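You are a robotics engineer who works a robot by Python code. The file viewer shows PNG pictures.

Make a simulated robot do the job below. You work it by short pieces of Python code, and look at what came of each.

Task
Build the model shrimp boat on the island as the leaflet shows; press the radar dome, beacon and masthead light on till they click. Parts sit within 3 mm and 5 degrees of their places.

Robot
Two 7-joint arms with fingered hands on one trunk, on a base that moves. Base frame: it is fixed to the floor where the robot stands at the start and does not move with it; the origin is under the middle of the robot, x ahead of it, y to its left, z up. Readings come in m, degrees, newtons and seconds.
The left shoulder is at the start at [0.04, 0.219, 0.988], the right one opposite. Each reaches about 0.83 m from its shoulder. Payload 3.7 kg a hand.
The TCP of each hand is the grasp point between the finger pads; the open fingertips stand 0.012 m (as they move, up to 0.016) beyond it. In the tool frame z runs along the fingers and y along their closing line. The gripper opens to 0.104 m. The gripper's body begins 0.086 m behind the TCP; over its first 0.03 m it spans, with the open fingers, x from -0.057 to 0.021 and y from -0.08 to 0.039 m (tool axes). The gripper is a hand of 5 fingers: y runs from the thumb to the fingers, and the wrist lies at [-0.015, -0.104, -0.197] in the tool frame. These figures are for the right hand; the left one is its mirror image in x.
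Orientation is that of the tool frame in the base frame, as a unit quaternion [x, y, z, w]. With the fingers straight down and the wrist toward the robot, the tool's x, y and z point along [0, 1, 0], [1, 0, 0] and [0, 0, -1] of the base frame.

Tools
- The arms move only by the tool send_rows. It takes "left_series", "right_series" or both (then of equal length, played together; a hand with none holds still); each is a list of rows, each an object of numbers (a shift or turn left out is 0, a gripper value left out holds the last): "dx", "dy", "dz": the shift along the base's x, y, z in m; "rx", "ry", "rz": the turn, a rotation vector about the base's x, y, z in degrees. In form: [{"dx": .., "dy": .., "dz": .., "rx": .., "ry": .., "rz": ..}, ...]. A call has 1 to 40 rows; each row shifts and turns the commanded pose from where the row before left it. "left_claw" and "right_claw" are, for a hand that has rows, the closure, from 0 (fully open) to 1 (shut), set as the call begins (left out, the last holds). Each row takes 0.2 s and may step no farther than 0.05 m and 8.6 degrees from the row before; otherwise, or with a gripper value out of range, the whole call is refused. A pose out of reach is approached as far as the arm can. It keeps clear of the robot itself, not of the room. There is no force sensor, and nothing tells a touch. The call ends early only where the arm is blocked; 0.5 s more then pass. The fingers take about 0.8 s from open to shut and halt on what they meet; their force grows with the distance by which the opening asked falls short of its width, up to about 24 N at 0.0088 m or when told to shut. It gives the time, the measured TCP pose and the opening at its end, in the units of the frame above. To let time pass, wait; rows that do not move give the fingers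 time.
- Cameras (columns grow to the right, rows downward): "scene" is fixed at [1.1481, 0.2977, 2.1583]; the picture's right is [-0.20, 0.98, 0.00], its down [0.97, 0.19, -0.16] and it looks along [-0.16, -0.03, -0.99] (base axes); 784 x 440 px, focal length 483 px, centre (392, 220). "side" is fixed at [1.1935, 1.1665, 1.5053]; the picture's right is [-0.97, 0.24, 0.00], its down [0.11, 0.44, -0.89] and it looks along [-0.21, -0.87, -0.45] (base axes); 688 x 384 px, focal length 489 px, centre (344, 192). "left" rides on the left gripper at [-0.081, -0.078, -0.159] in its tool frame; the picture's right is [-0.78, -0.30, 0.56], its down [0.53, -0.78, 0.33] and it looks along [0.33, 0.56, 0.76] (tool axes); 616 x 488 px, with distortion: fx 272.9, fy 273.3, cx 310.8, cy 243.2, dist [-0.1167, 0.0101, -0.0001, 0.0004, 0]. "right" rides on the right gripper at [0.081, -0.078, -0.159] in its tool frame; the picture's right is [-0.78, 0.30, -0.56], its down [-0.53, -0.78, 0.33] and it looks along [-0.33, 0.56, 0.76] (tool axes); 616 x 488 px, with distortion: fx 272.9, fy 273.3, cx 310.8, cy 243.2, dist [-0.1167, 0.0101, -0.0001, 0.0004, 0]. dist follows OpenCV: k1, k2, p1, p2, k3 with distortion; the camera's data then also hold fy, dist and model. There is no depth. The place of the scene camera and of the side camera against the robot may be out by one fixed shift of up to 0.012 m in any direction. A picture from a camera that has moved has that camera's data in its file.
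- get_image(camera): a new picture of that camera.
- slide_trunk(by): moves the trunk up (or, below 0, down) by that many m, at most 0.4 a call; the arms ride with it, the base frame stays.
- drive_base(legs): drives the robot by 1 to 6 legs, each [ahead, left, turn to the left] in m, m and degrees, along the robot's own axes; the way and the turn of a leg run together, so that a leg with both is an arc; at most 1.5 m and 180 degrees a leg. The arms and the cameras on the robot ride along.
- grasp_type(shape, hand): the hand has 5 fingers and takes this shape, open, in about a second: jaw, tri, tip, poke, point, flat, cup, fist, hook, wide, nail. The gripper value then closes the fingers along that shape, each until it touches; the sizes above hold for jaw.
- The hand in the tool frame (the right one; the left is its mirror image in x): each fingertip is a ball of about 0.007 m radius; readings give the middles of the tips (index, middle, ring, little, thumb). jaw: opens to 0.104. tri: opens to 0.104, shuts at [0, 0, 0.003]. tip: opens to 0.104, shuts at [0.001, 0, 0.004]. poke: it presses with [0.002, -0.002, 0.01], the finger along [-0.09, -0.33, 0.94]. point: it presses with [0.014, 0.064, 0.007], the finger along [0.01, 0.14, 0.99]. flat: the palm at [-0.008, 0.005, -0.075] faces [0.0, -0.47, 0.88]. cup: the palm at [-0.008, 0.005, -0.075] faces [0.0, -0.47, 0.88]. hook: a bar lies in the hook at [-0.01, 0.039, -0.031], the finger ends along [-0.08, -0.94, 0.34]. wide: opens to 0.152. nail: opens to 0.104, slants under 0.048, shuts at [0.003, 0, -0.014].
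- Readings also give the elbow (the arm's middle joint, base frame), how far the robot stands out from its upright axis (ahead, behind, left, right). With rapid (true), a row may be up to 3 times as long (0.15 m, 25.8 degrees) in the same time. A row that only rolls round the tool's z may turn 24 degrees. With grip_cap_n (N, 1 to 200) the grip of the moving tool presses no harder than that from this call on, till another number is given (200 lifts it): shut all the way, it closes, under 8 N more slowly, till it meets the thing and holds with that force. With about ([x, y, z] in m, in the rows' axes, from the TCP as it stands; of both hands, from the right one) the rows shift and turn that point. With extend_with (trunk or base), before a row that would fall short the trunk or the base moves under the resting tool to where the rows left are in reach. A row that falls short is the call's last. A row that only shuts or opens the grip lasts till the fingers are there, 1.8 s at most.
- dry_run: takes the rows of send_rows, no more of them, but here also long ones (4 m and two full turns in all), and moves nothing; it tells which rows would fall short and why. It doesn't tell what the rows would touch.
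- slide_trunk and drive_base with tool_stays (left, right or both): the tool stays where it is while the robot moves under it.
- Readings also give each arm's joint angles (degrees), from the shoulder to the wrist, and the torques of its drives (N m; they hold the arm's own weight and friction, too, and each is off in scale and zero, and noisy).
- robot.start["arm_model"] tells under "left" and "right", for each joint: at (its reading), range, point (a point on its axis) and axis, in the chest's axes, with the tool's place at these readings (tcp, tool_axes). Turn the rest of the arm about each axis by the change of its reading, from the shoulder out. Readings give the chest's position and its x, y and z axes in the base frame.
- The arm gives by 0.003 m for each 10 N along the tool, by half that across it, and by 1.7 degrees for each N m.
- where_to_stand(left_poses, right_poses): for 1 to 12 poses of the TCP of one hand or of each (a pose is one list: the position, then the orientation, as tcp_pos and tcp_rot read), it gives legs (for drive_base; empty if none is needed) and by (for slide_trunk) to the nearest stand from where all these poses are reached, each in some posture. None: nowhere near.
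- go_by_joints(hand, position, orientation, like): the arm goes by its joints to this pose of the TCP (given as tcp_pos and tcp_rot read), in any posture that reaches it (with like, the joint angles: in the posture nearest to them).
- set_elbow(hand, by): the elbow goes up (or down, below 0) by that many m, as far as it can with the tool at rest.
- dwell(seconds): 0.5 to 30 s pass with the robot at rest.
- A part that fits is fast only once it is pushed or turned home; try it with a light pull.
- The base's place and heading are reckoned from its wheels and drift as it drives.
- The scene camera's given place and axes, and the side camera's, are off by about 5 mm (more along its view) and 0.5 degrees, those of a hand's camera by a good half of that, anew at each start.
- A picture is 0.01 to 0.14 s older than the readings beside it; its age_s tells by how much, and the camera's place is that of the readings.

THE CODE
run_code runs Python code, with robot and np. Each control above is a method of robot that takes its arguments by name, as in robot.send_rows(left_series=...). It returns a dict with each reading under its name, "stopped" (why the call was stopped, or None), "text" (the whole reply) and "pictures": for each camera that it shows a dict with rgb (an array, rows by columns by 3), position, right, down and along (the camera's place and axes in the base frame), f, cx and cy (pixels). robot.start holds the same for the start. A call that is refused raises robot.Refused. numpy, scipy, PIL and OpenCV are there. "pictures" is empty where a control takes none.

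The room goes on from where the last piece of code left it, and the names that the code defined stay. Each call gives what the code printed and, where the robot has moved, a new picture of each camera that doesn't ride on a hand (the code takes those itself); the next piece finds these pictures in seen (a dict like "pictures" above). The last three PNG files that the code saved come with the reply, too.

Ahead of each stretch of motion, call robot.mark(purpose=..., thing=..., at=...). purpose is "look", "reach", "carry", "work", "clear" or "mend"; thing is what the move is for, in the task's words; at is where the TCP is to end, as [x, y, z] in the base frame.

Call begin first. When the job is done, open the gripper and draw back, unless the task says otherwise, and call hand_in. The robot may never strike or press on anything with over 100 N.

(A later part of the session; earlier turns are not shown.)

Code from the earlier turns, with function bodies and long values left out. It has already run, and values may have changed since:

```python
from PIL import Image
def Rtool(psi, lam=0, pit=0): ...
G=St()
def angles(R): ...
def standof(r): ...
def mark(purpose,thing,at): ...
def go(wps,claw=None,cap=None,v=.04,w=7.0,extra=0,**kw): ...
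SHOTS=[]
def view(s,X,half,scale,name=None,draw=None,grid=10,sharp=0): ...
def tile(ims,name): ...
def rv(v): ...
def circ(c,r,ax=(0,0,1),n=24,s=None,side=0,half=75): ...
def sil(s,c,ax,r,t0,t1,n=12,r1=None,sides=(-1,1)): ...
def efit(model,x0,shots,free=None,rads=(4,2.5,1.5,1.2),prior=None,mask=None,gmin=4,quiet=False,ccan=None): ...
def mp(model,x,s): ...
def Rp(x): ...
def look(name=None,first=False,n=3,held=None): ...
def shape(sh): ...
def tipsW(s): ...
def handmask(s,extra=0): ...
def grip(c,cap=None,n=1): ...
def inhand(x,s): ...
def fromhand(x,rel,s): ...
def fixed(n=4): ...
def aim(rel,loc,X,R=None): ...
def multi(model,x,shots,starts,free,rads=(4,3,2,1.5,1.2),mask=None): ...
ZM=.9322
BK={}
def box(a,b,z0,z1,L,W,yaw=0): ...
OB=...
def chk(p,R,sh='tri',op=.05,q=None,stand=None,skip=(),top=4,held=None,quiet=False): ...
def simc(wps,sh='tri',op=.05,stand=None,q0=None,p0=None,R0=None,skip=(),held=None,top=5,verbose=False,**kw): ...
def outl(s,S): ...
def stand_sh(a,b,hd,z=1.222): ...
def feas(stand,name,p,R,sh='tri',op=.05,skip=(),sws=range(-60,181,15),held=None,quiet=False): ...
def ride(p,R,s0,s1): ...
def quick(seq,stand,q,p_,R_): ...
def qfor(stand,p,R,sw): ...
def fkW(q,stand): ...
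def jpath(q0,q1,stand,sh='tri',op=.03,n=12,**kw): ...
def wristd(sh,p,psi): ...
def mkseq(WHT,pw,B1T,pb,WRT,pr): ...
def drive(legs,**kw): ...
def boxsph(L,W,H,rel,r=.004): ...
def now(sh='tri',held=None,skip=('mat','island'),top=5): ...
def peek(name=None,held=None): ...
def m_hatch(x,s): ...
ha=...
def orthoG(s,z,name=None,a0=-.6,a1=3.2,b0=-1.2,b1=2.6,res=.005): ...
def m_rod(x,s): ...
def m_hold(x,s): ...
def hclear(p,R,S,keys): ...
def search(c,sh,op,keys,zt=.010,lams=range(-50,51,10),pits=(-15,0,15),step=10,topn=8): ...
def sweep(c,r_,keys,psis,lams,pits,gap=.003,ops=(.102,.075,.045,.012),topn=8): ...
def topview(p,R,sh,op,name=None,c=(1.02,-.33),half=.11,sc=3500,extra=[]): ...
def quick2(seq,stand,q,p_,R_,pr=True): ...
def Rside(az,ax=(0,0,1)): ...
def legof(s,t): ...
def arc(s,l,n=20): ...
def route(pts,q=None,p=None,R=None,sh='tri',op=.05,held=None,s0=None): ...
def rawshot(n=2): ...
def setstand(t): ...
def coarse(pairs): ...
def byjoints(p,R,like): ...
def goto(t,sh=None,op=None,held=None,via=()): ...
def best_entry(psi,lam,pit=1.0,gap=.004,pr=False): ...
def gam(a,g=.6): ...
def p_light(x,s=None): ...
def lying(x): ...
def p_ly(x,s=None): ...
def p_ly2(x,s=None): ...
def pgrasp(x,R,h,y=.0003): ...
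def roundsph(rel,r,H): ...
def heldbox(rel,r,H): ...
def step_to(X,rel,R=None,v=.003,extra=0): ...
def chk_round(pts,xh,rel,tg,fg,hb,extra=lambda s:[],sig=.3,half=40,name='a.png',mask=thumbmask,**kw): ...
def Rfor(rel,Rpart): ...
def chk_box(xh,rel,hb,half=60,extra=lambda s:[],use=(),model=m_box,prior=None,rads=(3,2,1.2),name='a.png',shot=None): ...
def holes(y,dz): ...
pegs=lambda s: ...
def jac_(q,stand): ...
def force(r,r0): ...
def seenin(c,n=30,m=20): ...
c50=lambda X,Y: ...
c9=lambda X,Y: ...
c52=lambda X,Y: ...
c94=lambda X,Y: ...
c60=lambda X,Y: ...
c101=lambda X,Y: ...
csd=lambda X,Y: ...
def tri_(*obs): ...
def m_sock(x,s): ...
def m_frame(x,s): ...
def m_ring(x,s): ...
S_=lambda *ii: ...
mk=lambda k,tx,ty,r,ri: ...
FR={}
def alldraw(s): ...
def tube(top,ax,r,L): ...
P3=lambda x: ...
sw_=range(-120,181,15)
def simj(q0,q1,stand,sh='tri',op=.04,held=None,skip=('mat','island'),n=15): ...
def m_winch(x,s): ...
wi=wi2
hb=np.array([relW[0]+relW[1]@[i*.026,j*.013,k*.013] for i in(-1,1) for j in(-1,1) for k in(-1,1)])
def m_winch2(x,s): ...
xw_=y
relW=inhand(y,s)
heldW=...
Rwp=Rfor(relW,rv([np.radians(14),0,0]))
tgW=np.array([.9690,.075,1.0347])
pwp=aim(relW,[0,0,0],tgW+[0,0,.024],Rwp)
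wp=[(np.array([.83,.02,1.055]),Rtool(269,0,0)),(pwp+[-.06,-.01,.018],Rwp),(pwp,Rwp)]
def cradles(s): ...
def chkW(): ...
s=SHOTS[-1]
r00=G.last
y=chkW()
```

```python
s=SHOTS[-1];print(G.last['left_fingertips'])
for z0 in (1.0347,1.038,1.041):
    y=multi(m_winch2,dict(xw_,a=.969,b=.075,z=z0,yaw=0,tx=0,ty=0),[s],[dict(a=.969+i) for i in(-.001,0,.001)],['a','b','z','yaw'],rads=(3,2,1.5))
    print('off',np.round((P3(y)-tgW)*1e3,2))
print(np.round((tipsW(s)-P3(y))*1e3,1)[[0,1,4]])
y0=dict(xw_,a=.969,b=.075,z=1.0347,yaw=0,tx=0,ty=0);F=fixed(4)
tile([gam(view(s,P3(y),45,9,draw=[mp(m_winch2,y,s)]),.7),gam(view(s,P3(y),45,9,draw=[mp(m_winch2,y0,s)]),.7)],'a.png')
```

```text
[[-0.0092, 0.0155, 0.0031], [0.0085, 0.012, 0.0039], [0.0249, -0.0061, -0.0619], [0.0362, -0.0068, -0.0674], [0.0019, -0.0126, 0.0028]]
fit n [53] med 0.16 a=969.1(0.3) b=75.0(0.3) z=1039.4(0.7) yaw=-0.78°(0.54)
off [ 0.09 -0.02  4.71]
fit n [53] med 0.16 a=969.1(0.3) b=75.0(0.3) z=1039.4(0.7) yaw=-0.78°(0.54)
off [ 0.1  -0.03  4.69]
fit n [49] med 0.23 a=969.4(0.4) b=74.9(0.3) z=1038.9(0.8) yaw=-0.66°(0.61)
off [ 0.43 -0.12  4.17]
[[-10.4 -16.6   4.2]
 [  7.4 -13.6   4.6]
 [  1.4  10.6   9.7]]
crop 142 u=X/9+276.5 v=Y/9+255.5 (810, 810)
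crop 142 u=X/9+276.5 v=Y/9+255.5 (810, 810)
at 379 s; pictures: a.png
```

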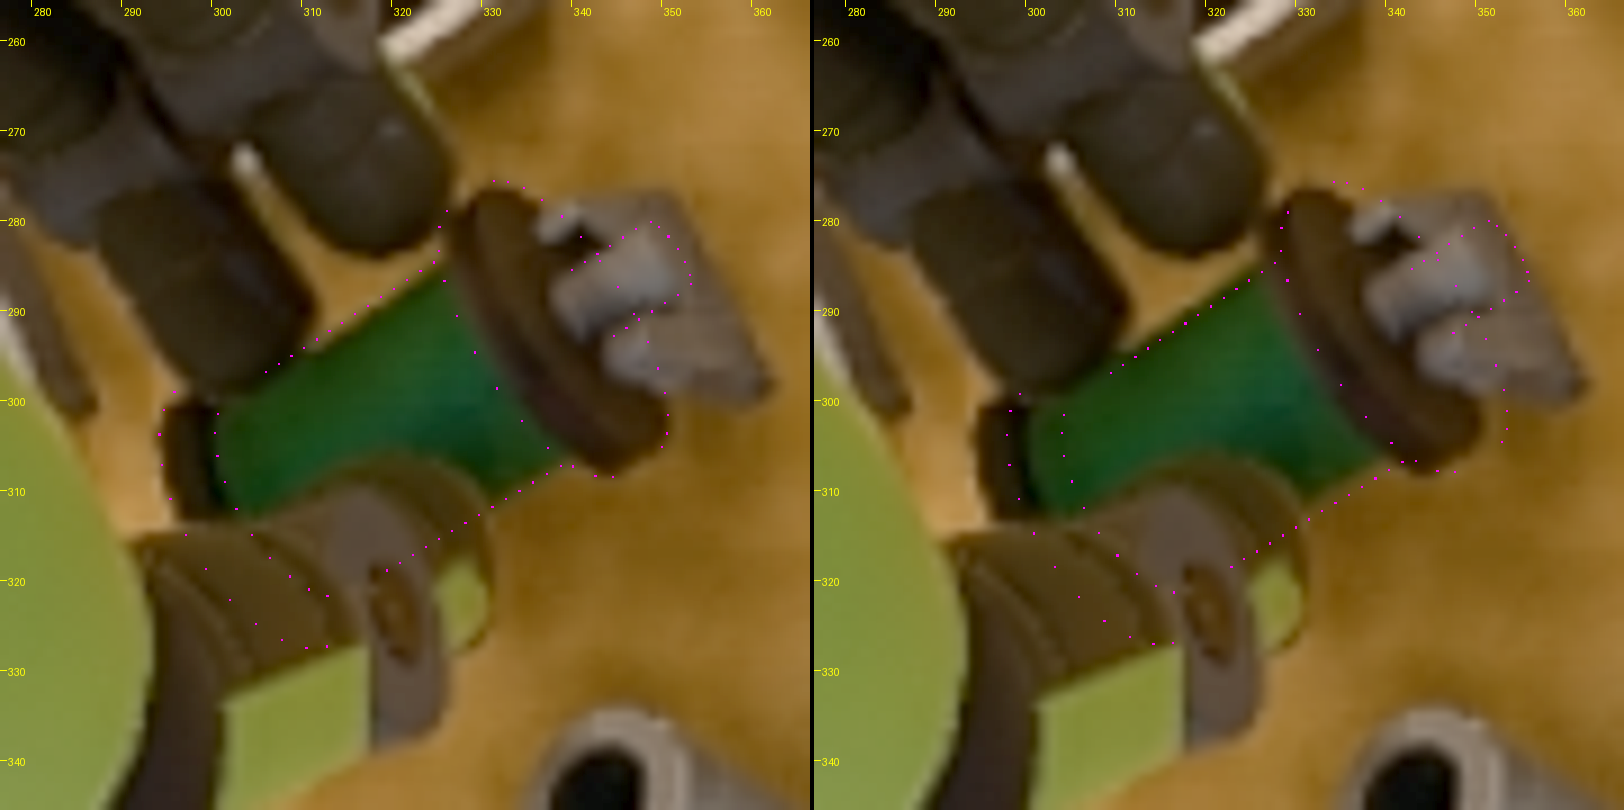

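```python
chk(G.p-[0,0,.002],G.R,'tri',.026,skip=('mat','island'))
mark('clear','winch',G.p+[0,0,.05])
p0=G.p.copy()
go([(p0+[0,0,-.002],G.R)],v=.002)
go([(p0+[0,0,-.0015],G.R),(p0+[0,0,.006],G.R),(p0+[0,0,.05],G.R)],claw=.75,cap=200,v=.015)
s=look();s['em']=handmask(s)
y=multi(m_winch2,y0,[s],[dict(z=1.0347+k) for k in(0,.002,.004)],['a','b','z','yaw'],rads=(3,2,1.5));print('off',np.round((P3(y)-tgW)*1e3,2))
gam(view(s,P3(y),45,10,draw=[mp(m_winch2,y,s)]+cradles(s)),.7).save('a.png')
```

```text
bs/thumb 7.8 crP/index 7.9 crS/middle 9.4 co/index 9.6
t 380.3 stop None tcp [0.9674 0.0716 1.0485] [-91.56   1.78  -9.95] err [-1.  -1.1  1.4] w 0.0121 J [121.1, 35.9, 85.9, 103.1, -114.2, -43.5, 1.0] sw -62 d 0.411 leaf 0.366 stand [  1.489   0.516 131.806   1.224]
t 381.9 stop None tcp [0.9697 0.0728 1.0987] [-91.56   1.8  -10.06] err [ 1.2  0.2 -0.4] w 0.0256 J [123.8, 33.4, 78.3, 101.0, -119.3, -50.5, 3.0] sw -64 d 0.419 leaf 0.379 stand [  1.489   0.517 131.806   1.223]
shot 143 {'g': 183, 'd': 97} med 0.17 sd [0.08 0.06 0.11] TCP [0.9685 0.0722 1.0994] [-91.5    1.82  -9.94] vs cmd [-0.01 -0.53  0.33] [ 0.04  0.01 -0.03]
fit n [89] med 0.16 a=969.9(0.4) b=74.0(0.2) z=1032.7(0.9) yaw=0.15°(0.29)
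off [ 0.93 -0.97 -1.99]
crop 143 u=X/10+305.5 v=Y/10+255.5 (900, 900)
at 382 s; pictures: scene, side, a.png
```

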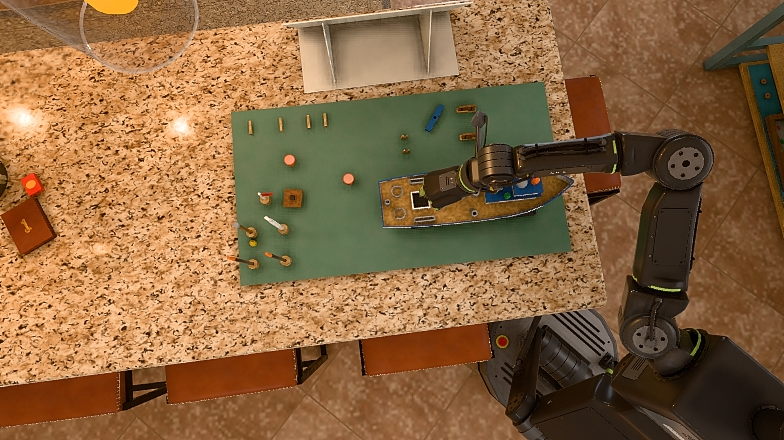

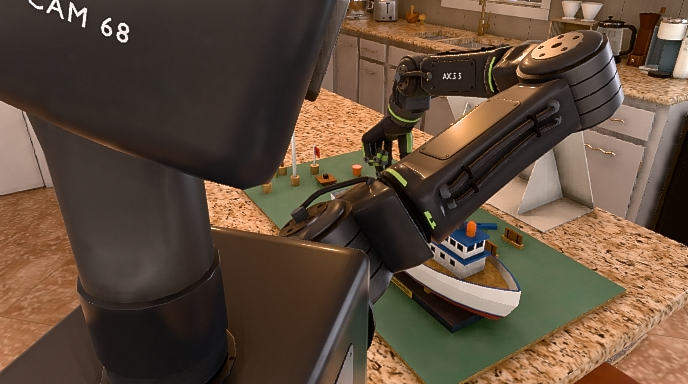

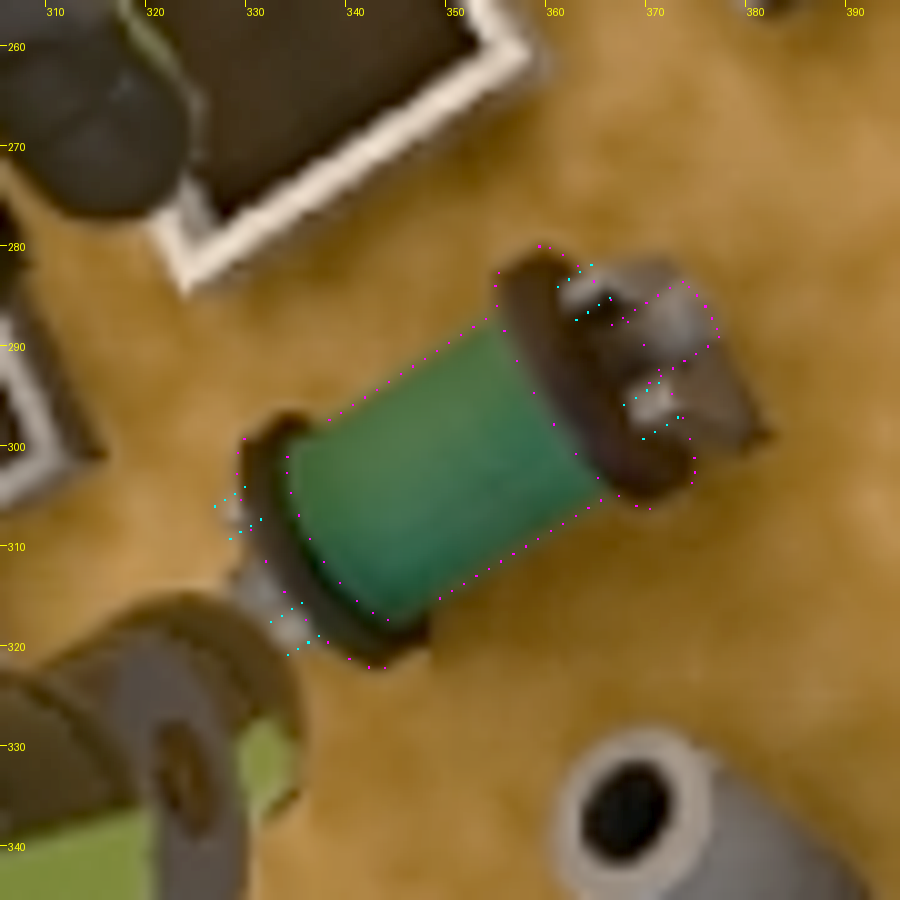

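```python
OB['wholder']=OB.pop('winch');OB['winch']=tube([.969+.0166,.075,1.0345],[1,0,0],.0124,.0332);OB['axle']=tube([.995,.075,1.0345],[1,0,0],.003,.052)
print(ha,BK)
M2=(1.70,-.20,105,1.222)
kc=np.array([ha['a'],ha['b'],ha['z']+.0082]);kd=np.array([.969,.0225,1.0301+.0082])
for psi,lam,pit in ((171.2,28,1),(171.2,20,1),(171.2,35,1),(171.2,28,10),(261.2,0,20),(261.2,10,25)):
    R=Rtool(psi,lam,pit);feas(M2,'hatch %s'%((psi,lam,pit),),kc-R@[0,0,.0035],R,'tip',.024,skip=('hatch','knob','mat','island'),sws=sw_)
    R=Rtool(180,lam,pit);feas(M2,'   put',kd-R@[0,0,.0035],R,'tip',.02,skip=('mat','island'),sws=sw_)
for k in ('b1','b2'):
  for psi in (180,195,210):
    R=Rtool(psi,0,1.3);feas(M2,'%s %d'%(k,psi),pgrasp(dict(BK[k],z=ZM),R,.014),R,'tri',.036,skip=(k,'mat','island','hatch','knob'),sws=sw_)
for k in ('rP','rS'):
  for psi in (135,150,165,180,195,210,225):
    R=Rtool(psi,0,1.3);feas(M2,'%s %d'%(k,psi),pgrasp(dict(FR[k],z=1.0175),R,.014),R,'tri',.028,skip=(k,'mat','island'),sws=sw_)
```

```text
{'a': 0.9110932627048126, 'b': -0.29495443430520013, 'z': 0.9444656607701541, 'yaw': -0.15409291434743527, 'L': 0.0457055045388809, 'W': 0.045739739211629854, 'H': 0.004003316296591788, 'k': 0.01166871945930306, 'kh': 0.01074861516640742} {'b2': {'a': 0.8130169972189978, 'b': -0.29314589193690693, 'z': 0.9322, 'r': 0.010655439742998775, 'r2': 0.013315000844795937, 'H': 0.02331357342205695}, 'b1': {'a': 0.8796005272275904, 'b': -0.14651499799587717, 'z': 0.9322, 'r': 0.010786091231388848, 'r2': 0.013372084750007927, 'H': 0.023621127541000236}}
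hatch (171.2, 28, 1) d 0.458 sw [-120] [180] best -120 53 out2 50 [ 57.  30.  93.  91. -44. -61. -64.] | hand cloth/little 15 mast/wrist 30 h_mast/thumb 40
   put d 0.515 sw [-120] [180] best -120 28 funnel 140 [ 73.   5.  66.  73. -92. -70.  -5.] | hand co/thumb 5 hull/thumb 13 slP/index 18
hatch (171.2, 20, 1) d 0.461 sw [-120] [180] best -120 47 mast 28 [ 57.  34.  94.  90. -40. -68. -63.] | hand cloth/little 7 mast/wrist 12 out2/wrist 29
   put d 0.499 sw [-120] [180] best -120 28 funnel 159 [ 73.   5.  66.  78. -83. -71.  -8.] | hand co/thumb 5 hull/thumb 13 slP/index 18
hatch (171.2, 35, 1) d 0.457 sw [-120] [180] best -105 49 out2 69 [ 68.  28.  98.  91. -52. -45. -73.] | hand cloth/little 22 h_mast/thumb 41 mast/wrist 45
   put d 0.529 sw [-120] [180] best -120 28 funnel 123 [ 73.   5.  66.  68. -99. -70.  -2.] | hand co/thumb 5 hull/thumb 13 slP/index 17
hatch (171.2, 28, 10) d 0.435 sw [-120] [180] best -120 47 out2 30 [ 55.  27.  97.  97. -30. -59. -74.] | hand cloth/little 13 mast/wrist 22 out2/wrist 29
   put d 0.486 sw [-120] [180] best -120 22 os1 143 [ 70.  -1.  67.  82. -89. -60.  -8.] | hand co/thumb 3 hull/thumb 11 slS/thumb 17
hatch (261.2, 0, 20) d 0.547 sw [-120] [180] best 30 29 fs 49 [-37. 106. -22.  61.  89. -83. 132.] | hand cloth/index 0 flag/index 29 h_flag/index 29
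   put d 0.412 sw [-120] [180] best 60 37 hull 148 [-14. 110.  -9. 103.  43. -72. 111.] | hand co/thumb -1 hull/thumb 8 slS/thumb 14
hatch (261.2, 10, 25) d 0.574 sw [-120] [180] best -90 15 fs 26 [  74.   40.  106.   48. -149.  -68.   81.] | hand cloth/index 9 h_flag/index 32 hull/wrist 32
   put d 0.417 sw [-120] [180] best 60 34 hull 142 [-28. 110.   4. 102.  40. -81. 105.] | hand co/thumb -2 hull/thumb 7 slS/thumb 12
b1 180 d 0.500 sw [-120] [180] best -90 47 hull 91 [ 82.  31. 100.  78. -58. -53. -45.] | hand fs/cam 51 hull/palm 55 rP/cam 74
b1 195 d 0.504 sw [-120] [180] best -90 48 fs 79 [ 82.  28.  99.  77. -71. -47. -21.] | hand hull/thumb 47 fs/cam 55 rP/cam 71
b1 210 d 0.516 sw [-120] [180] best -75 40 fs 64 [  91.   29.  107.   72. -102.  -36.    8.] | hand hull/thumb 38 fs/wrist 45 rP/wrist 67
b2 180 d 0.569 sw [-45] [-30] best -30 32 mast 10 [ 127.   68.  115.   50. -113.  -28.  -49.] | hand mast/wrist 21 cloth/wrist 44 stick1/middle 47
b2 195 d 0.565 sw [-120] [30] best -60 35 mast 27 [100.  59. 112.  52. -95. -34. -28.] | hand mast/wrist 32 stick1/index 48 cloth/wrist 50
b2 210 d 0.570 sw [-120] [180] best -60 33 mast 50 [  98.   57.  114.   50. -117.  -32.    5.] | hand stick1/index 48 mast/wrist 55 cloth/palm 56
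rP 135 d 0.481 sw [-120] [180] best -60 43 fs 153 [112.  25. 104.  84. -72. -64. -89.] | hand fs/thumb -5 slP/index 6 hull/middle 7
rP 150 d 0.466 sw [-120] [180] best 90 45 out2 74 [ 87. 102. -86.  88.  69. -59.  37.] | hand fs/thumb -2 hull/middle 5 slP/index 8
rP 165 d 0.459 sw [-120] [180] best 90 47 out2 79 [ 86. 100. -85.  90.  59. -67.  57.] | hand fs/thumb 4 hull/middle 4 slP/index 12
rP 180 d 0.462 sw [-120] [180] best 75 45 out2 119 [ 24. 102. -35.  90.  63. -68.  79.] | hand hull/middle 5 fs/thumb 11 rS/thumb 13
rP 195 d 0.473 sw [-120] [180] best 60 37 fs 159 [ -8. 110. -14.  86.  72. -69.  96.] | hand hull/index 5 rS/thumb 14 fs/thumb 18
rP 210 d 0.492 sw [-120] [180] best 60 36 winch 157 [-23. 110.   0.  80.  75. -79. 106.] | hand hull/index 4 co/thumb 14 rS/thumb 17
rP 225 d 0.517 sw [-120] [105] best -120 36 hull 146 [ 74.  14.  68.  72. -90. -79.  39.] | hand hull/index 5 co/thumb 10 rS/thumb 21
rS 135 d 0.428 sw [-120] [180] best -60 40 hull 164 [113.  17. 104.  99. -69. -66. -96.] | hand co/index 5 hull/thumb 7 rP/middle 15
rS 150 d 0.414 sw [-120] [180] best 90 40 out2 84 [ 88. 107. -87. 102.  64. -63.  47.] | hand hull/thumb 7 co/index 8 rP/middle 12
rS 165 d 0.408 sw [-120] [180] best 90 40 out2 86 [ 87. 103. -86. 104.  57. -73.  66.] | hand hull/thumb 6 fs/middle 10 rP/middle 11
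rS 180 d 0.412 sw [-120] [180] best 75 41 out2 126 [ 34. 104. -44. 103.  61. -73.  88.] | hand fs/middle 3 hull/thumb 6 rP/index 14
rS 195 d 0.425 sw [-120] [120] best 60 35 hull 171 [  0. 112. -21. 100.  70. -73. 105.] | hand fs/middle -5 hull/thumb 7 rP/index 12
rS 210 d 0.445 sw [-120] [90] best 60 33 hull 168 [-13. 112.  -8.  94.  74. -82. 116.] | hand fs/middle -7 hull/thumb 7 rP/index 12
rS 225 d 0.470 sw [-120] [90] best -120 28 hull 161 [ 71.   5.  68.  87. -90. -80.  34.] | hand fs/index -5 hull/thumb 7 slS/thumb 10
at 382 s; pictures: none, as the robot has not moved
```

```python
Rh=Rtool(171.2,32,1);phh=kc-Rh@[0,0,.0035]
pu=G.p+[-.03,.03,.09];Ru=Rtool(255,5,-5)
q,_,_=simc([(pu,Ru)],'tri',.026,skip=('mat','island'))
L=route([(1.745,.27,113),M2[:3]],q=q,p=pu,R=Ru,op=.026)
p1_,R1_=ride(pu,Ru,standof(G.last),M2);print(p1_,angles(R1_))
for sw in (-100,-85,-70):
    ph=phh+[0,.03,.10];qh=qfor(M2,ph,Rh,sw);print(sw,np.round(qh));simj(q,qh,M2,'tip',op=.1)
    q2,_,_=simc([(phh+[0,.008,.04],Rh),(phh,Rh)],'tip',.024,stand=M2,q0=qh,p0=ph,R0=Rh,skip=('mat','island','hatch','knob'))
    R2=Rtool(180,32,1);pd_=kd-R2@[0,0,.0035]
    q3,_,_=simc([(phh+[0,.015,.05],Rh),(np.array([.92,-.17,1.07]),Rh),(pd_+[0,-.04,.05],R2),(pd_+[0,0,.02],R2),(pd_,R2)],'tip',.012,stand=M2,q0=q2,p0=phh,R0=Rh,skip=('mat','island','hatch','knob'))
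```

```text
rows 4 margin [ 45.  48.  70.  44.  38.  59. 169.] dmax 0.438 end q [ 125.   25.   71.   96. -126.  -56.   -3.] sw -67 | winch/index@0 48.2 crP/index@0 51.7 crS/middle@0 53.6 axle/index@0 57.6 bs/thumb@0 58.5
[ -0.347  -0.085 -18.808] base centre to isl 0.234 | arm ('funnel', 'thumb') 110 hand ends [1.09 0.06 1.19]
[-0.43   0.196 -8.   ] base centre to st1 0.270 | arm ('out2', 'thumb') 53 hand ends [ 1.02 -0.32  1.19]
[ 1.022  -0.3218  1.1882] [-131.37    5.02   -4.98]
-100 [ 83.  27.  86.  93. -66. -53. -70.]
path [[1.02, -0.32, 1.19], [0.99, -0.3, 1.16], [0.97, -0.28, 1.14], [0.94, -0.26, 1.11], [0.92, -0.26, 1.08]] zmin 1.056 | mast/thumb@1.0 42 out2/thumb@0.1 59 cloth/thumb@1.0 83 out1/index@0.0 91
rows 4 margin [ 89.  51.  47.  51. 101.  63.  96.] dmax 0.457 end q [ 72.  30. 100.  91. -52. -46. -76.] sw -100 | cloth/little@3 19.1 mast/wrist@3 38.6 h_mast/thumb@3 40.5 flag/little@3 47.2 b2/index@3 48.0
rows 12 margin [86. 27. 50. 51. 61. 48. 96.] dmax 0.523 end q [  77.    4.   72.   70. -102.  -66.   -2.] sw -113 | co/thumb@11 4.9 hull/thumb@11 13.5 slP/index@11 19.2 slS/thumb@11 22.3 cloth/little@0 23.2
-85 [ 95.  27.  91.  93. -72. -43. -75.]
path [[1.02, -0.32, 1.19], [0.99, -0.3, 1.16], [0.96, -0.28, 1.13], [0.94, -0.27, 1.11], [0.92, -0.26, 1.08]] zmin 1.056 | mast/thumb@1.0 42 out2/thumb@0.1 58 cloth/thumb@1.0 83 out1/index@0.0 91
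rows 4 margin [77. 51. 42. 51. 95. 73. 86.] dmax 0.457 end q [ 83.  32. 105.  91. -55. -37. -86.] sw -86 | cloth/little@3 19.1 mast/wrist@3 38.6 h_mast/thumb@3 40.5 flag/little@3 47.2 b2/index@3 48.0
rows 12 margin [75. 25. 45. 51. 53. 53. 88.] dmax 0.523 end q [  82.    2.   79.   70. -110.  -60.   -1.] sw -104 | co/thumb@11 4.9 hull/thumb@11 13.5 slP/index@11 19.2 slS/thumb@11 22.3 cloth/little@0 23.2
-70 [106.  28.  96.  93. -78. -32. -80.]
path [[1.02, -0.32, 1.19], [0.99, -0.3, 1.16], [0.96, -0.28, 1.13], [0.94, -0.27, 1.1], [0.92, -0.26, 1.08]] zmin 1.056 | mast/thumb@1.0 42 out2/thumb@0.1 55 cloth/thumb@1.0 83 out1/index@0.0 91
rows 4 margin [65. 52. 38. 51. 90. 84. 76.] dmax 0.457 end q [ 93.  34. 109.  91. -55. -30. -96.] sw -73 | cloth/little@3 19.1 mast/wrist@3 38.6 h_mast/thumb@3 40.5 flag/little@3 47.2 b2/index@3 48.0
rows 12 margin [64. 25. 41. 51. 46. 57. 78.] dmax 0.523 end q [  85.    2.   85.   70. -117.  -57.    1.] sw -97 | co/thumb@11 4.9 hull/thumb@11 13.5 slP/index@11 19.2 slS/thumb@11 22.3 cloth/little@0 23.2
at 382 s; pictures: none, as the robot has not moved
```

```python
pu=G.p+[-.10,.05,.08];Ru=Rtool(245,10,-3)
wp=[(G.p+[-.02,.005,.04],Rtool(262,4,-8)),(pu,Ru)]
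simc(wp,'tri',.026,skip=('mat','island'))
mark('reach','hatch cover',phh)
go(wp)
r=goto(M2[:3],via=[(1.745,.27,113)])
s=look(first=True);print(standof(G.last));Image.fromarray(s['rgb']).save('a.png')
```

```text
rows 5 margin [ 46.  48.  69.  46.  37.  58. 169.] dmax 0.476 end q [ 120.   25.   78.   85. -127.  -57.   -1.] sw -70 | winch/index@0 50.9 crP/index@0 54.3 crS/middle@0 56.6 axle/index@0 60.3 bs/thumb@0 61.4
t 383.5 stop None tcp [0.8682 0.1232 1.1785] [-114.39   10.04   -2.99] err [-0.2  1.1 -0.9] w 0.0256 J [120.2, 24.9, 77.1, 86.0, -126.2, -56.9, -1.4] sw -71 d 0.474 leaf 0.328 stand [  1.489   0.517 131.808   1.222]
[ -0.347  -0.085 -18.808] base centre to isl 0.234 | arm ('funnel', 'thumb') 94 hand ends [1.03 0.1  1.18]
[-0.43   0.196 -8.   ] base centre to st1 0.270 | arm ('mast', 'middle') 60 hand ends [ 0.97 -0.27  1.18]
drive t 388.8 None 
t 388.8 stop None tcp [ 0.9652 -0.2515  1.1779] [-141.74    9.74   -3.09] err [0. 0. 0.] w 0.0256 J [120.4, 24.8, 77.1, 86.0, -126.0, -56.8, -1.8] sw -71 d 0.474 leaf 0.445 stand [  1.699  -0.183 104.808   1.222]
shot 144 {'g': 471, 'd': 0} med 0.08 sd [0.2  0.12 0.09] TCP [ 0.9693 -0.2733  1.1784] [-141.6     9.74   -3.11] vs cmd [ 3.14 -6.37  0.52] [ 0.01 -0.02  0.14]
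(np.float64(1.7039062618994267), np.float64(-0.20217754909189553), 104.94570562577005, np.float64(1.2219))
at 389 s; pictures: scene, side, a.png
```

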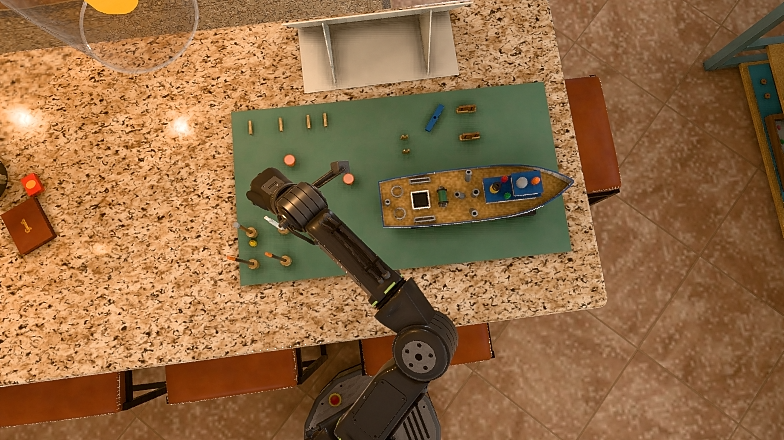

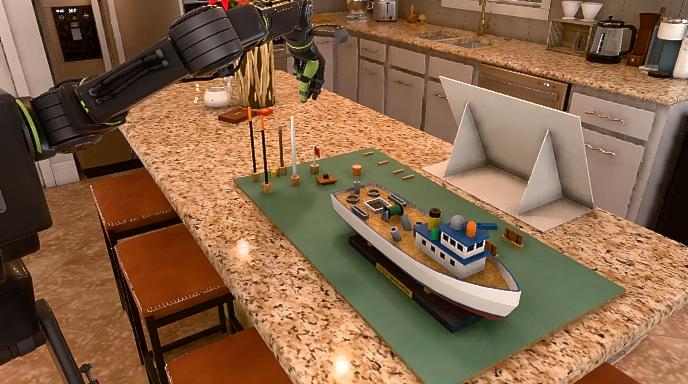

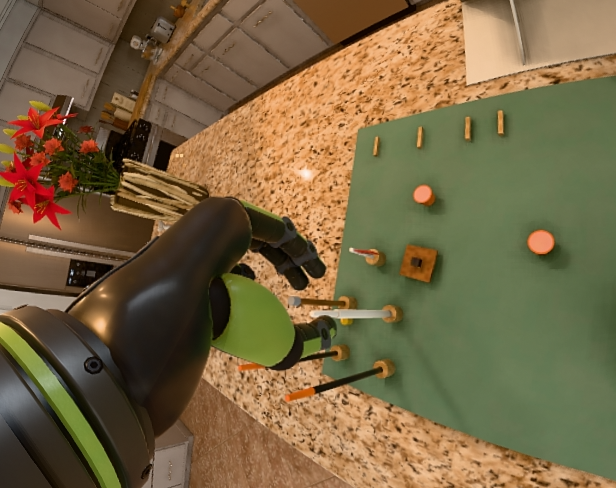

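```python
s['em']=handmask(s);ha2=efit(m_hatch,ha,[s],['a','b','yaw'],rads=(2,1.5,1.2))
kc=np.array([ha2['a'],ha2['b'],ha2['z']+.0082]);phh=kc-Rh@[0,0,.0035]
wp=[(phh+[.005,.03,.11],Rtool(180,28,1)),(phh+[0,.004,.03],Rh)]
simc(wp+[(phh,Rh)],'tip',.06,skip=('mat','island','hatch','knob'))
shape('tip')
go(wp,claw=.76,cap=200)
s=look();s['em']=handmask(s);ha3=efit(m_hatch,ha2,[s,SHOTS[144]],['a','b','z','yaw','k','kh'],rads=(2,1.5,1.2));now('tip')
gam(view(s,P3(ha3),60,7,draw=[mp(m_hatch,ha3,s)]),.7).save('a.png');print(G.last['left_fingertips'])
```

```text
fit n [121] med 0.19 a=911.9(0.1) b=-294.4(0.1) yaw=-8.92°(0.34)
rows 11 margin [ 26.  49.  28.  53.  31.  59. 109.] dmax 0.481 end q [ 144.   52.  119.   90. -133.   16.  -63.] sw -12 | cloth/little@10 19.5 h_mast/thumb@10 26.7 mast/thumb@10 33.1 b2/index@10 36.6 flag/little@10 47.7
tip 0.1026 [[-0.001, 0.0573, 0.0021], [0.0098, -0.003, -0.0449], [0.0252, -0.0063, -0.0554], [0.0369, -0.0082, -0.0624], [0.0005, -0.0577, 0.0022]]
t 392.2 stop None tcp [ 0.9128 -0.2856  0.9859] [170.79  32.01   0.9 ] err [0.6 3.  0.3] w 0.0231 J [146.8, 46.4, 115.3, 93.5, -130.7, 13.8, -64.5] sw -14 d 0.447 leaf 0.412 stand [  1.704  -0.202 104.846   1.223]
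shot 145 {'g': 45, 'd': 0} med 0.15 sd [0.73 0.64 0.69] TCP [ 0.9128 -0.2881  0.9859] [170.79  31.83   1.08] vs cmd [0.63 0.48 0.25] [0.21 0.2  0.12]
fit n [127, 120] med 0.21 a=911.7(0.1) b=-295.3(0.1) z=941.8(0.2) yaw=-8.62°(0.26) k=11.4(0.1) kh=11.1(0.1)
knob/index 23.2 hatch/thumb 31.0 cloth/ring 36.7 mast/wrist 43.1 h_mast/thumb 52.8
crop 145 u=X/7+299.5 v=Y/7+237.5 (840, 840)
[[0.0002, 0.0191, 0.0038], [0.0081, -0.0044, -0.0474], [0.0252, -0.0063, -0.0554], [0.0366, -0.0089, -0.0622], [-0.0001, -0.0208, 0.0028]]
at 392 s; pictures: scene, side, a.png
```

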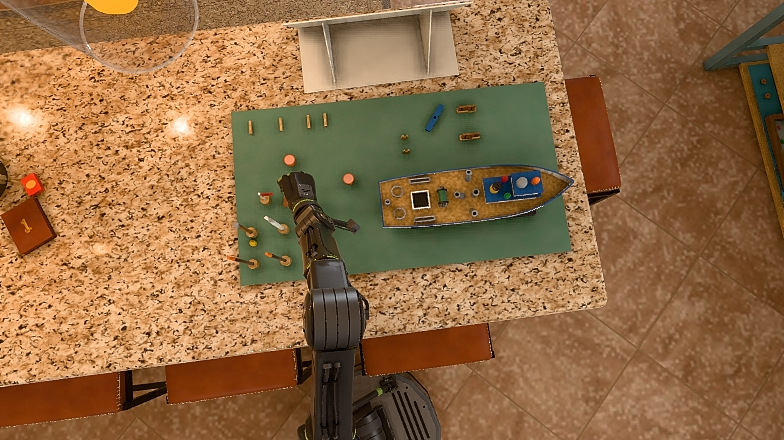

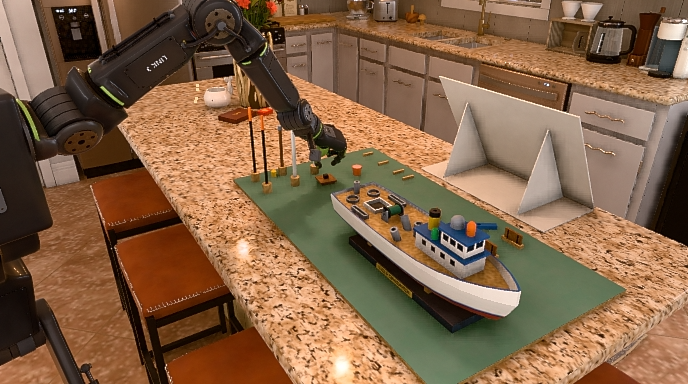

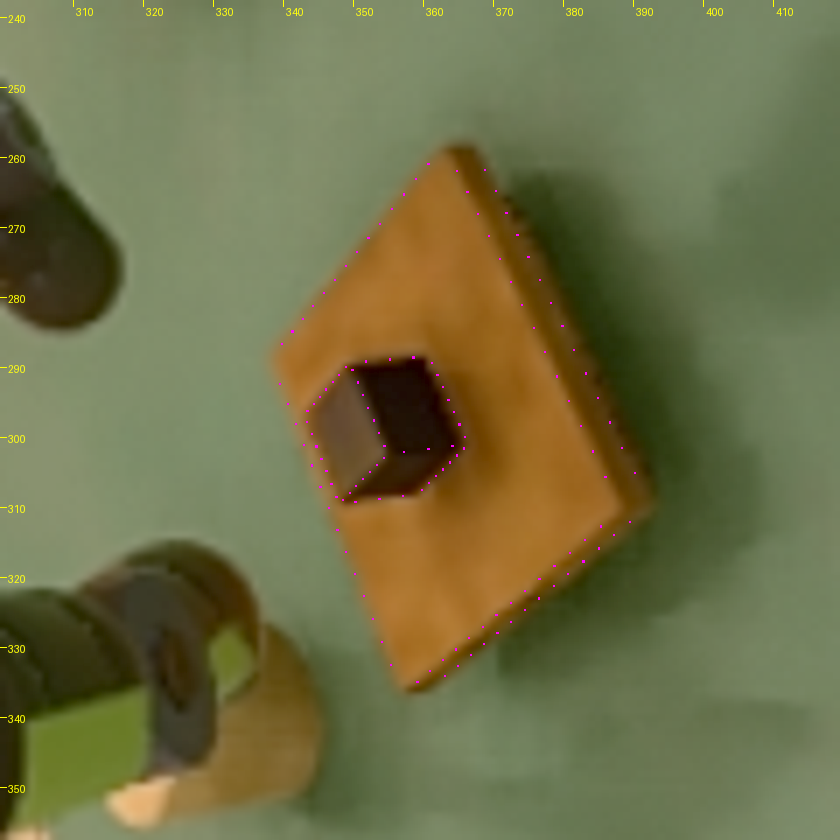

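```python
L_=seenin(P3(ha),14);print([(l[1],l[0],l[3]) for l in L_])
ids=[145,144]+[l[1] for l in L_ if l[1] not in(144,145)][:8]
for i in ids: SHOTS[i]['em']=handmask(SHOTS[i])
F=fixed(6)
ha4=efit(m_hatch,dict(ha3,z=.943),S_(*ids)+[F[1]],['a','b','z','yaw','L','W','H','k','kh'],rads=(2,1.5,1.2))
ims=[gam(view(k,P3(ha4),40,5,draw=[mp(m_hatch,ha4,k)]),.7) for k in S_(*ids[:8])]
tile(ims[:4],'a.png');tile(ims[4:],'b.png')
```

```text
[(74, 0.163, (0.9, -0.27, 1.11)), (75, 0.163, (0.9, -0.27, 1.11)), (61, 0.17, (0.91, -0.26, 1.11)), (57, 0.172, (0.9, -0.33, 1.11)), (76, 0.172, (0.91, -0.24, 1.11)), (60, 0.181, (0.91, -0.26, 1.12)), (83, 0.187, (0.97, -0.21, 1.1)), (56, 0.188, (0.89, -0.32, 1.13)), (73, 0.191, (0.91, -0.28, 1.14)), (82, 0.199, (0.97, -0.21, 1.12)), (84, 0.209, (0.97, -0.21, 1.13)), (85, 0.209, (0.97, -0.21, 1.13)), (79, 0.22, (0.99, -0.19, 1.12)), (64, 0.233, (0.92, -0.48, 1.08))]
fit n [122, 121, 106, 107, 55, 71, 105, 98, 102, 103, 131] med 0.30 a=911.7(0.0) b=-294.8(0.0) z=942.9(0.1) yaw=-8.65°(0.07) L=46.0(0.1) W=46.2(0.0) H=0.6(0.1) k=11.6(0.0) kh=12.1(0.1)
crop 145 u=X/5+318.5 v=Y/5+257.5 (400, 400)
crop 144 u=X/5+376.5 v=Y/5+221.5 (400, 400)
crop 74 u=X/5+433.5 v=Y/5+279.5 (400, 400)
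crop 75 u=X/5+432.5 v=Y/5+278.5 (400, 400)
crop 61 u=X/5+531.5 v=Y/5+370.5 (400, 400)
crop 57 u=X/5+397.5 v=Y/5+287.5 (400, 400)
crop 76 u=X/5+460.5 v=Y/5+208.5 (400, 400)
crop 60 u=X/5+524.5 v=Y/5+367.5 (400, 400)
at 392 s; pictures: a.png, b.png
```

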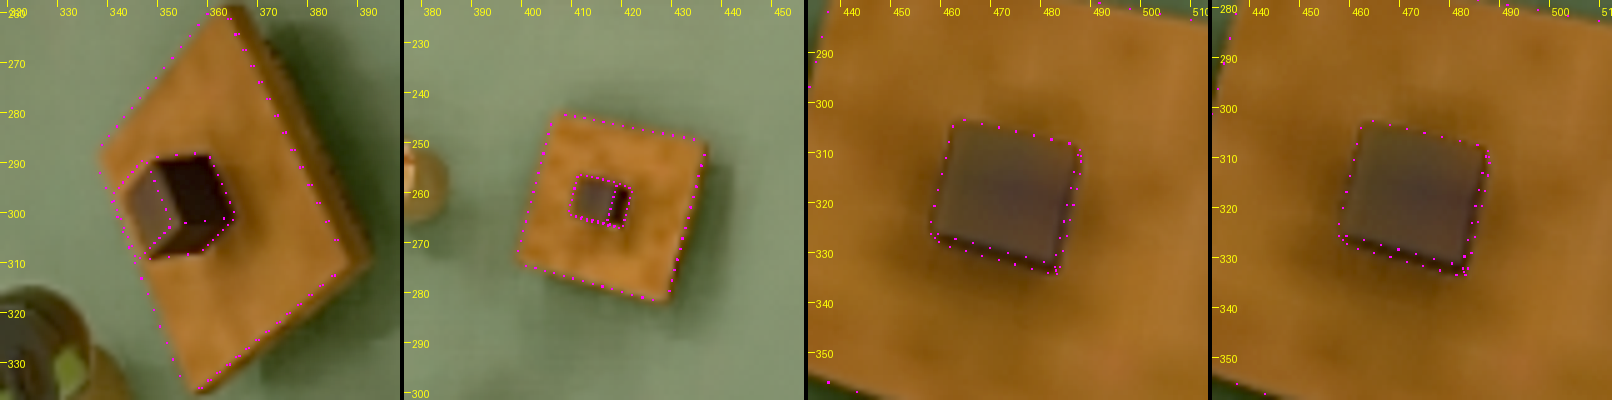

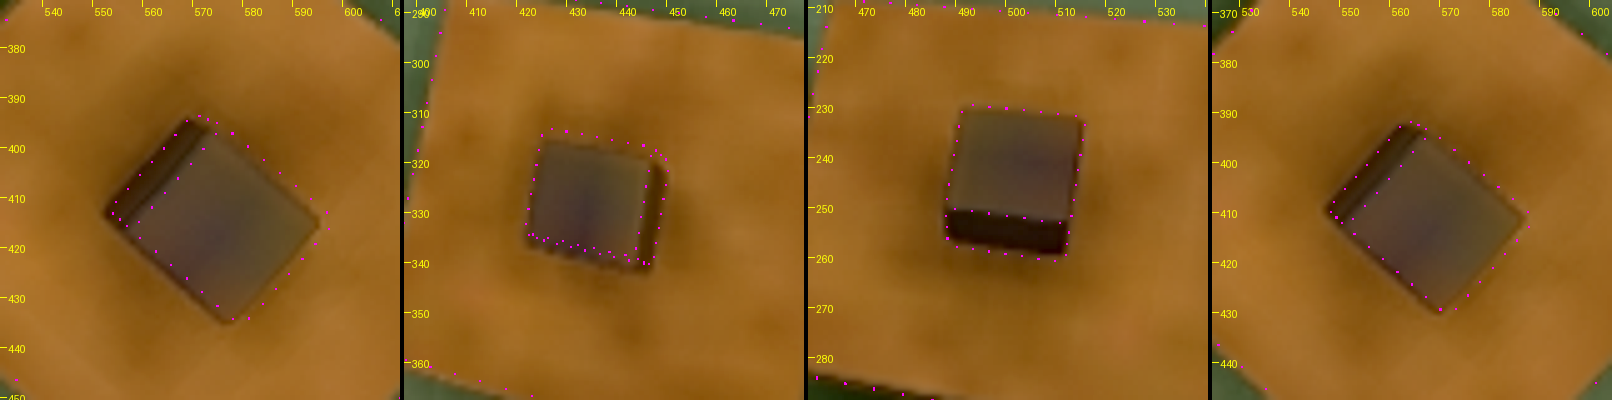

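```python
hx=efit(m_hatch,dict(ha3,z=.9423,H=.004,k=.0116,kh=.011,L=.046,W=.046),[SHOTS[145]],['a','b','yaw'],rads=(2,1.5,1.2))
Rh=Rtool(171.3,32,1.3);phh=np.array([hx['a'],hx['b'],.9508])-Rh@[0,-.0005,.0033]
simc([(phh,Rh)],'tip',.024,skip=('mat','island','hatch','knob'),v=.012)
go([(phh,Rh)],v=.012)
s=look();s['em']=handmask(s);hy=efit(m_hatch,hx,[s],['a','b','yaw'],rads=(2,1.5,1.2));now('tip')
print(np.round((tipsW(s)-P3(hy))@Rp(hy)*1e3,1)[[0,4]])
gam(view(s,P3(hy),60,7,draw=[mp(m_hatch,hy,s)]),.7).save('a.png')
```

```text
fit n [126] med 0.16 a=912.0(0.1) b=-294.7(0.1) yaw=-8.58°(0.24)
rows 4 margin [ 24.  71.  28.  53.  31.  97. 107.] dmax 0.460 end q [ 146.   53.  119.   90. -133.   18.  -64.] sw -10 | cloth/little@3 19.1 mast/wrist@3 38.5 h_mast/thumb@3 39.7 flag/little@3 47.3 b2/index@3 48.0
t 393.3 stop None tcp [ 0.9106 -0.2913  0.9535] [170.84  32.02   0.74] err [-1.2  1.6 -0.1] w 0.0229 J [146.3, 51.9, 118.4, 91.4, -133.5, 17.8, -63.8] sw -10 d 0.455 leaf 0.413 stand [  1.704  -0.202 104.945   1.223]
shot 146 {'g': 44, 'd': 0} med 0.23 sd [0.75 0.58 0.56] TCP [ 0.9109 -0.2935  0.9533] [170.73  31.94   0.93] vs cmd [-0.92 -0.53 -0.31] [ 0.04 -0.18  0.12]
fit n [100] med 0.26 a=911.2(0.1) b=-296.0(0.1) yaw=-9.40°(0.43)
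hatch/thumb -1.5 knob/thumb 4.6 cloth/little 18.7 mast/wrist 38.2 h_mast/thumb 40.4
[[-19.9   0.3   8.2]
 [ 20.    1.1   8.2]]
crop 146 u=X/7+266.5 v=Y/7+238.5 (840, 840)
at 393 s; pictures: scene, side, a.png
```

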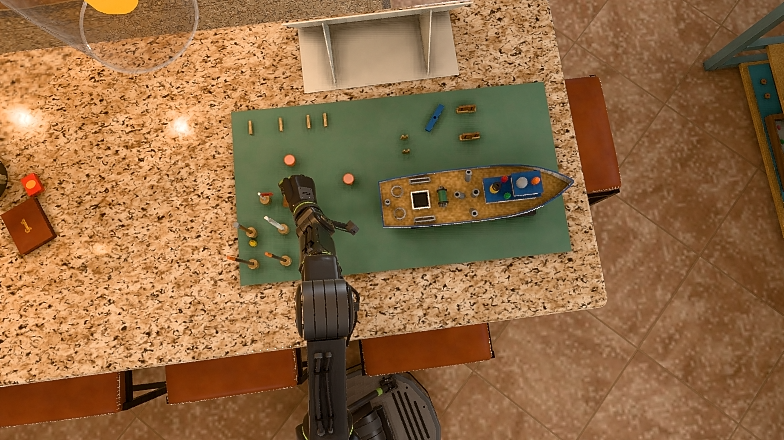

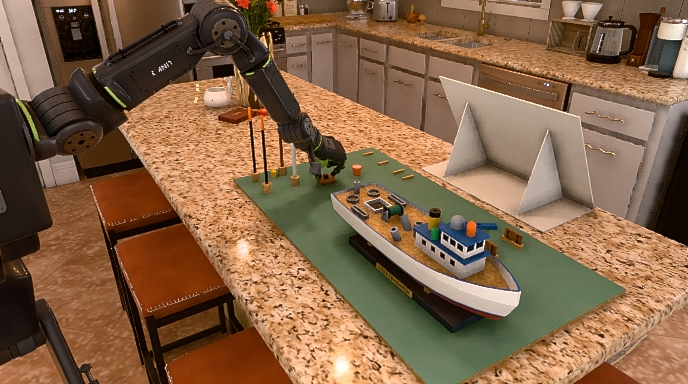

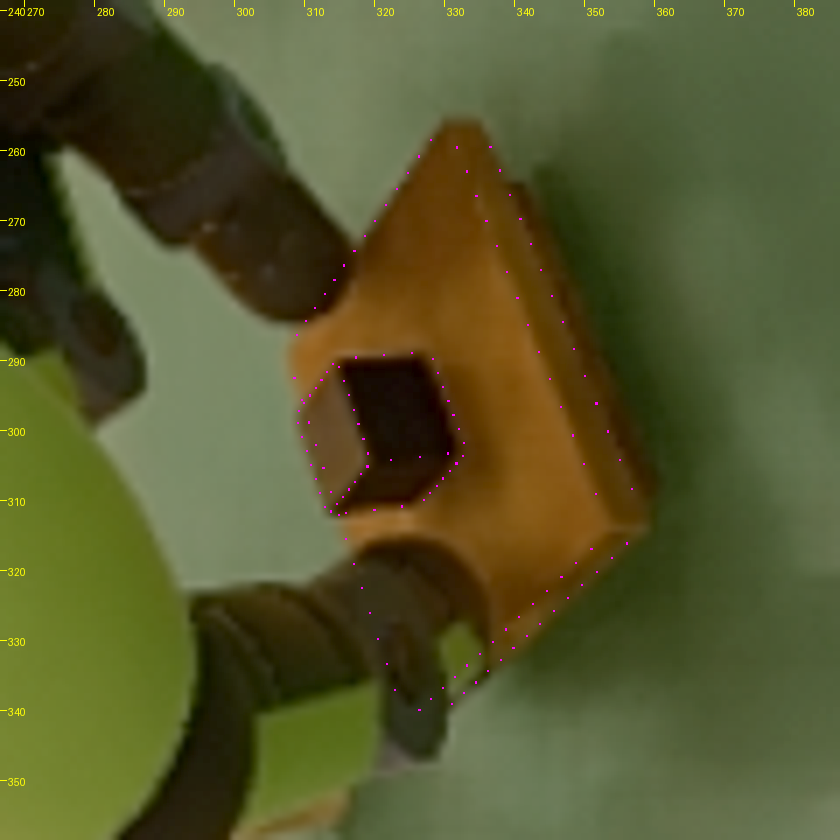

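```python
hz=efit(m_hatch,hy,[s],['a','b','z','yaw','kh','k','H'],rads=(1.5,1.2),prior=dict(z=.002))
print(np.round((tipsW(s)-P3(hz))@Rp(hz)*1e3,1)[[0,4]])
hz2=efit(m_hatch,hy,[s,SHOTS[145]],['a','b','z','yaw','kh','k','H'],rads=(1.5,1.2),prior=dict(z=.002))
print(np.round((tipsW(s)-P3(hz2))@Rp(hz2)*1e3,1)[[0,4]])
gam(view(s,P3(hz),45,10,draw=[mp(m_hatch,hz,s)]),.6).save('a.png')
```

```text
fit n [101] med 0.13 a=912.0(0.4) b=-295.1(0.6) z=943.1(0.5) yaw=-9.18°(0.33) kh=10.9(0.1) k=11.2(0.1) H=4.5(0.2)
[[-20.5  -0.7   7.3]
 [ 19.4   0.    7.4]]
fit n [101, 127] med 0.24 a=913.4(0.2) b=-293.0(0.3) z=944.3(0.3) yaw=-8.89°(0.22) kh=11.0(0.1) k=11.1(0.1) H=3.8(0.1)
[[-21.5  -2.9   6.2]
 [ 18.4  -2.4   6.3]]
crop 146 u=X/10+281.5 v=Y/10+253.5 (900, 900)
at 393 s; pictures: a.png
```

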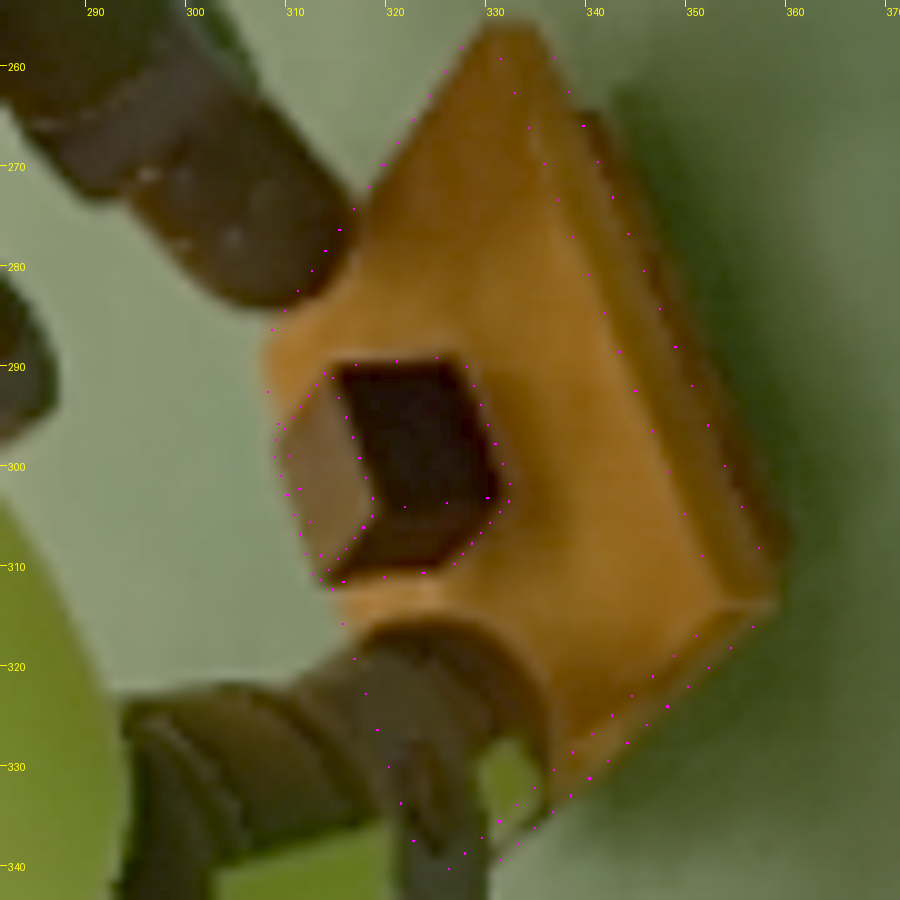

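```python
grip(1,6,n=4)
s=look();s['em']=handmask(s);xh=efit(m_hatch,hz,[s],['a','b','yaw'],rads=(2,1.5,1.2));relH=inhand(xh,s);print(relH)
imA=gam(view(s,P3(xh),50,8,draw=[mp(m_hatch,xh,s)]),.6)
mark('carry','hatch cover',kd)
go([(G.p+[0,.004,.028],G.R)],v=.012)
hb=np.array([relH[0]+relH[1]@[i*.025,j*.025,k] for i in(-1,1) for j in(-1,1) for k in(-.011,.002)])
s=look(held=hb);s['em']=handmask(s);y=efit(m_hatch,fromhand(xh,relH,s),[s],['a','b','z','yaw','tx','ty'],rads=(3,2,1.2),prior=dict(z=.0007,tx=.08,ty=.08));print(inhand(y,s))
tile([imA,gam(view(s,P3(y),50,8,draw=[mp(m_hatch,y,s)]),.6)],'a.png')
```

```text
t 394.7 stop None tcp [ 0.9107 -0.2913  0.9539] [170.82  31.94   0.82] err [-0.2  2.2  0.6] w 0.0042 J [146.4, 51.9, 118.4, 91.4, -133.5, 17.9, -63.8] sw -10 d 0.455 leaf 0.413 stand [  1.704  -0.202 104.945   1.223]
tips [[-0.0011, 0.0098, 0.005], [0.0084, -0.0042, -0.0527], [0.0249, -0.006, -0.06], [0.0358, -0.0068, -0.0665], [0.0003, -0.0131, 0.0041]]
shot 147 {'g': 37, 'd': 0} med 0.23 sd [0.81 0.58 0.64] TCP [ 0.9113 -0.2936  0.9532] [170.69  32.02   1.02] vs cmd [ 0.38 -0.18 -0.09] [-0.06  0.11 -0.04]
fit n [77] med 0.22 a=912.1(0.1) b=-294.4(0.1) yaw=-9.86°(0.30)
(array([-0.0048, -0.0012,  0.0088]), array([[ 0.0177, -0.8478,  0.5301],
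       [-0.9998, -0.0097,  0.0179],
       [-0.01  , -0.5303, -0.8478]]))
crop 147 u=X/8+276.5 v=Y/8+247.5 (800, 800)
t 396.0 stop None tcp [ 0.9126 -0.2887  0.9808] [170.68  31.87   0.69] err [ 1.3  0.9 -0.4] w 0.0041 J [146.0, 47.3, 115.9, 92.7, -130.9, 13.9, -64.2] sw -14 d 0.450 leaf 0.411 stand [  1.704  -0.202 104.945   1.223]
shot 148 {'g': 67, 'd': 0} med 0.16 sd [0.62 0.51 0.51] TCP [ 0.912  -0.2888  0.9811] [170.81  31.97   0.89] vs cmd [ 0.72  0.86 -0.09] [ 0.03 -0.14  0.12]
fit n [78] med 0.17 a=912.1(0.5) b=-291.3(0.8) z=970.1(0.5) yaw=-8.46°(0.39) tx=-1.47°(0.42) ty=-0.14°(0.51)
(array([-0.0037, -0.0007,  0.0106]), array([[ 0.0006, -0.8614,  0.508 ],
       [-0.9997,  0.0123,  0.0221],
       [-0.0253, -0.5079, -0.8611]]))
crop 148 u=X/8+276.5 v=Y/8+248.5 (800, 800)
at 396 s; pictures: scene, side, a.png
```

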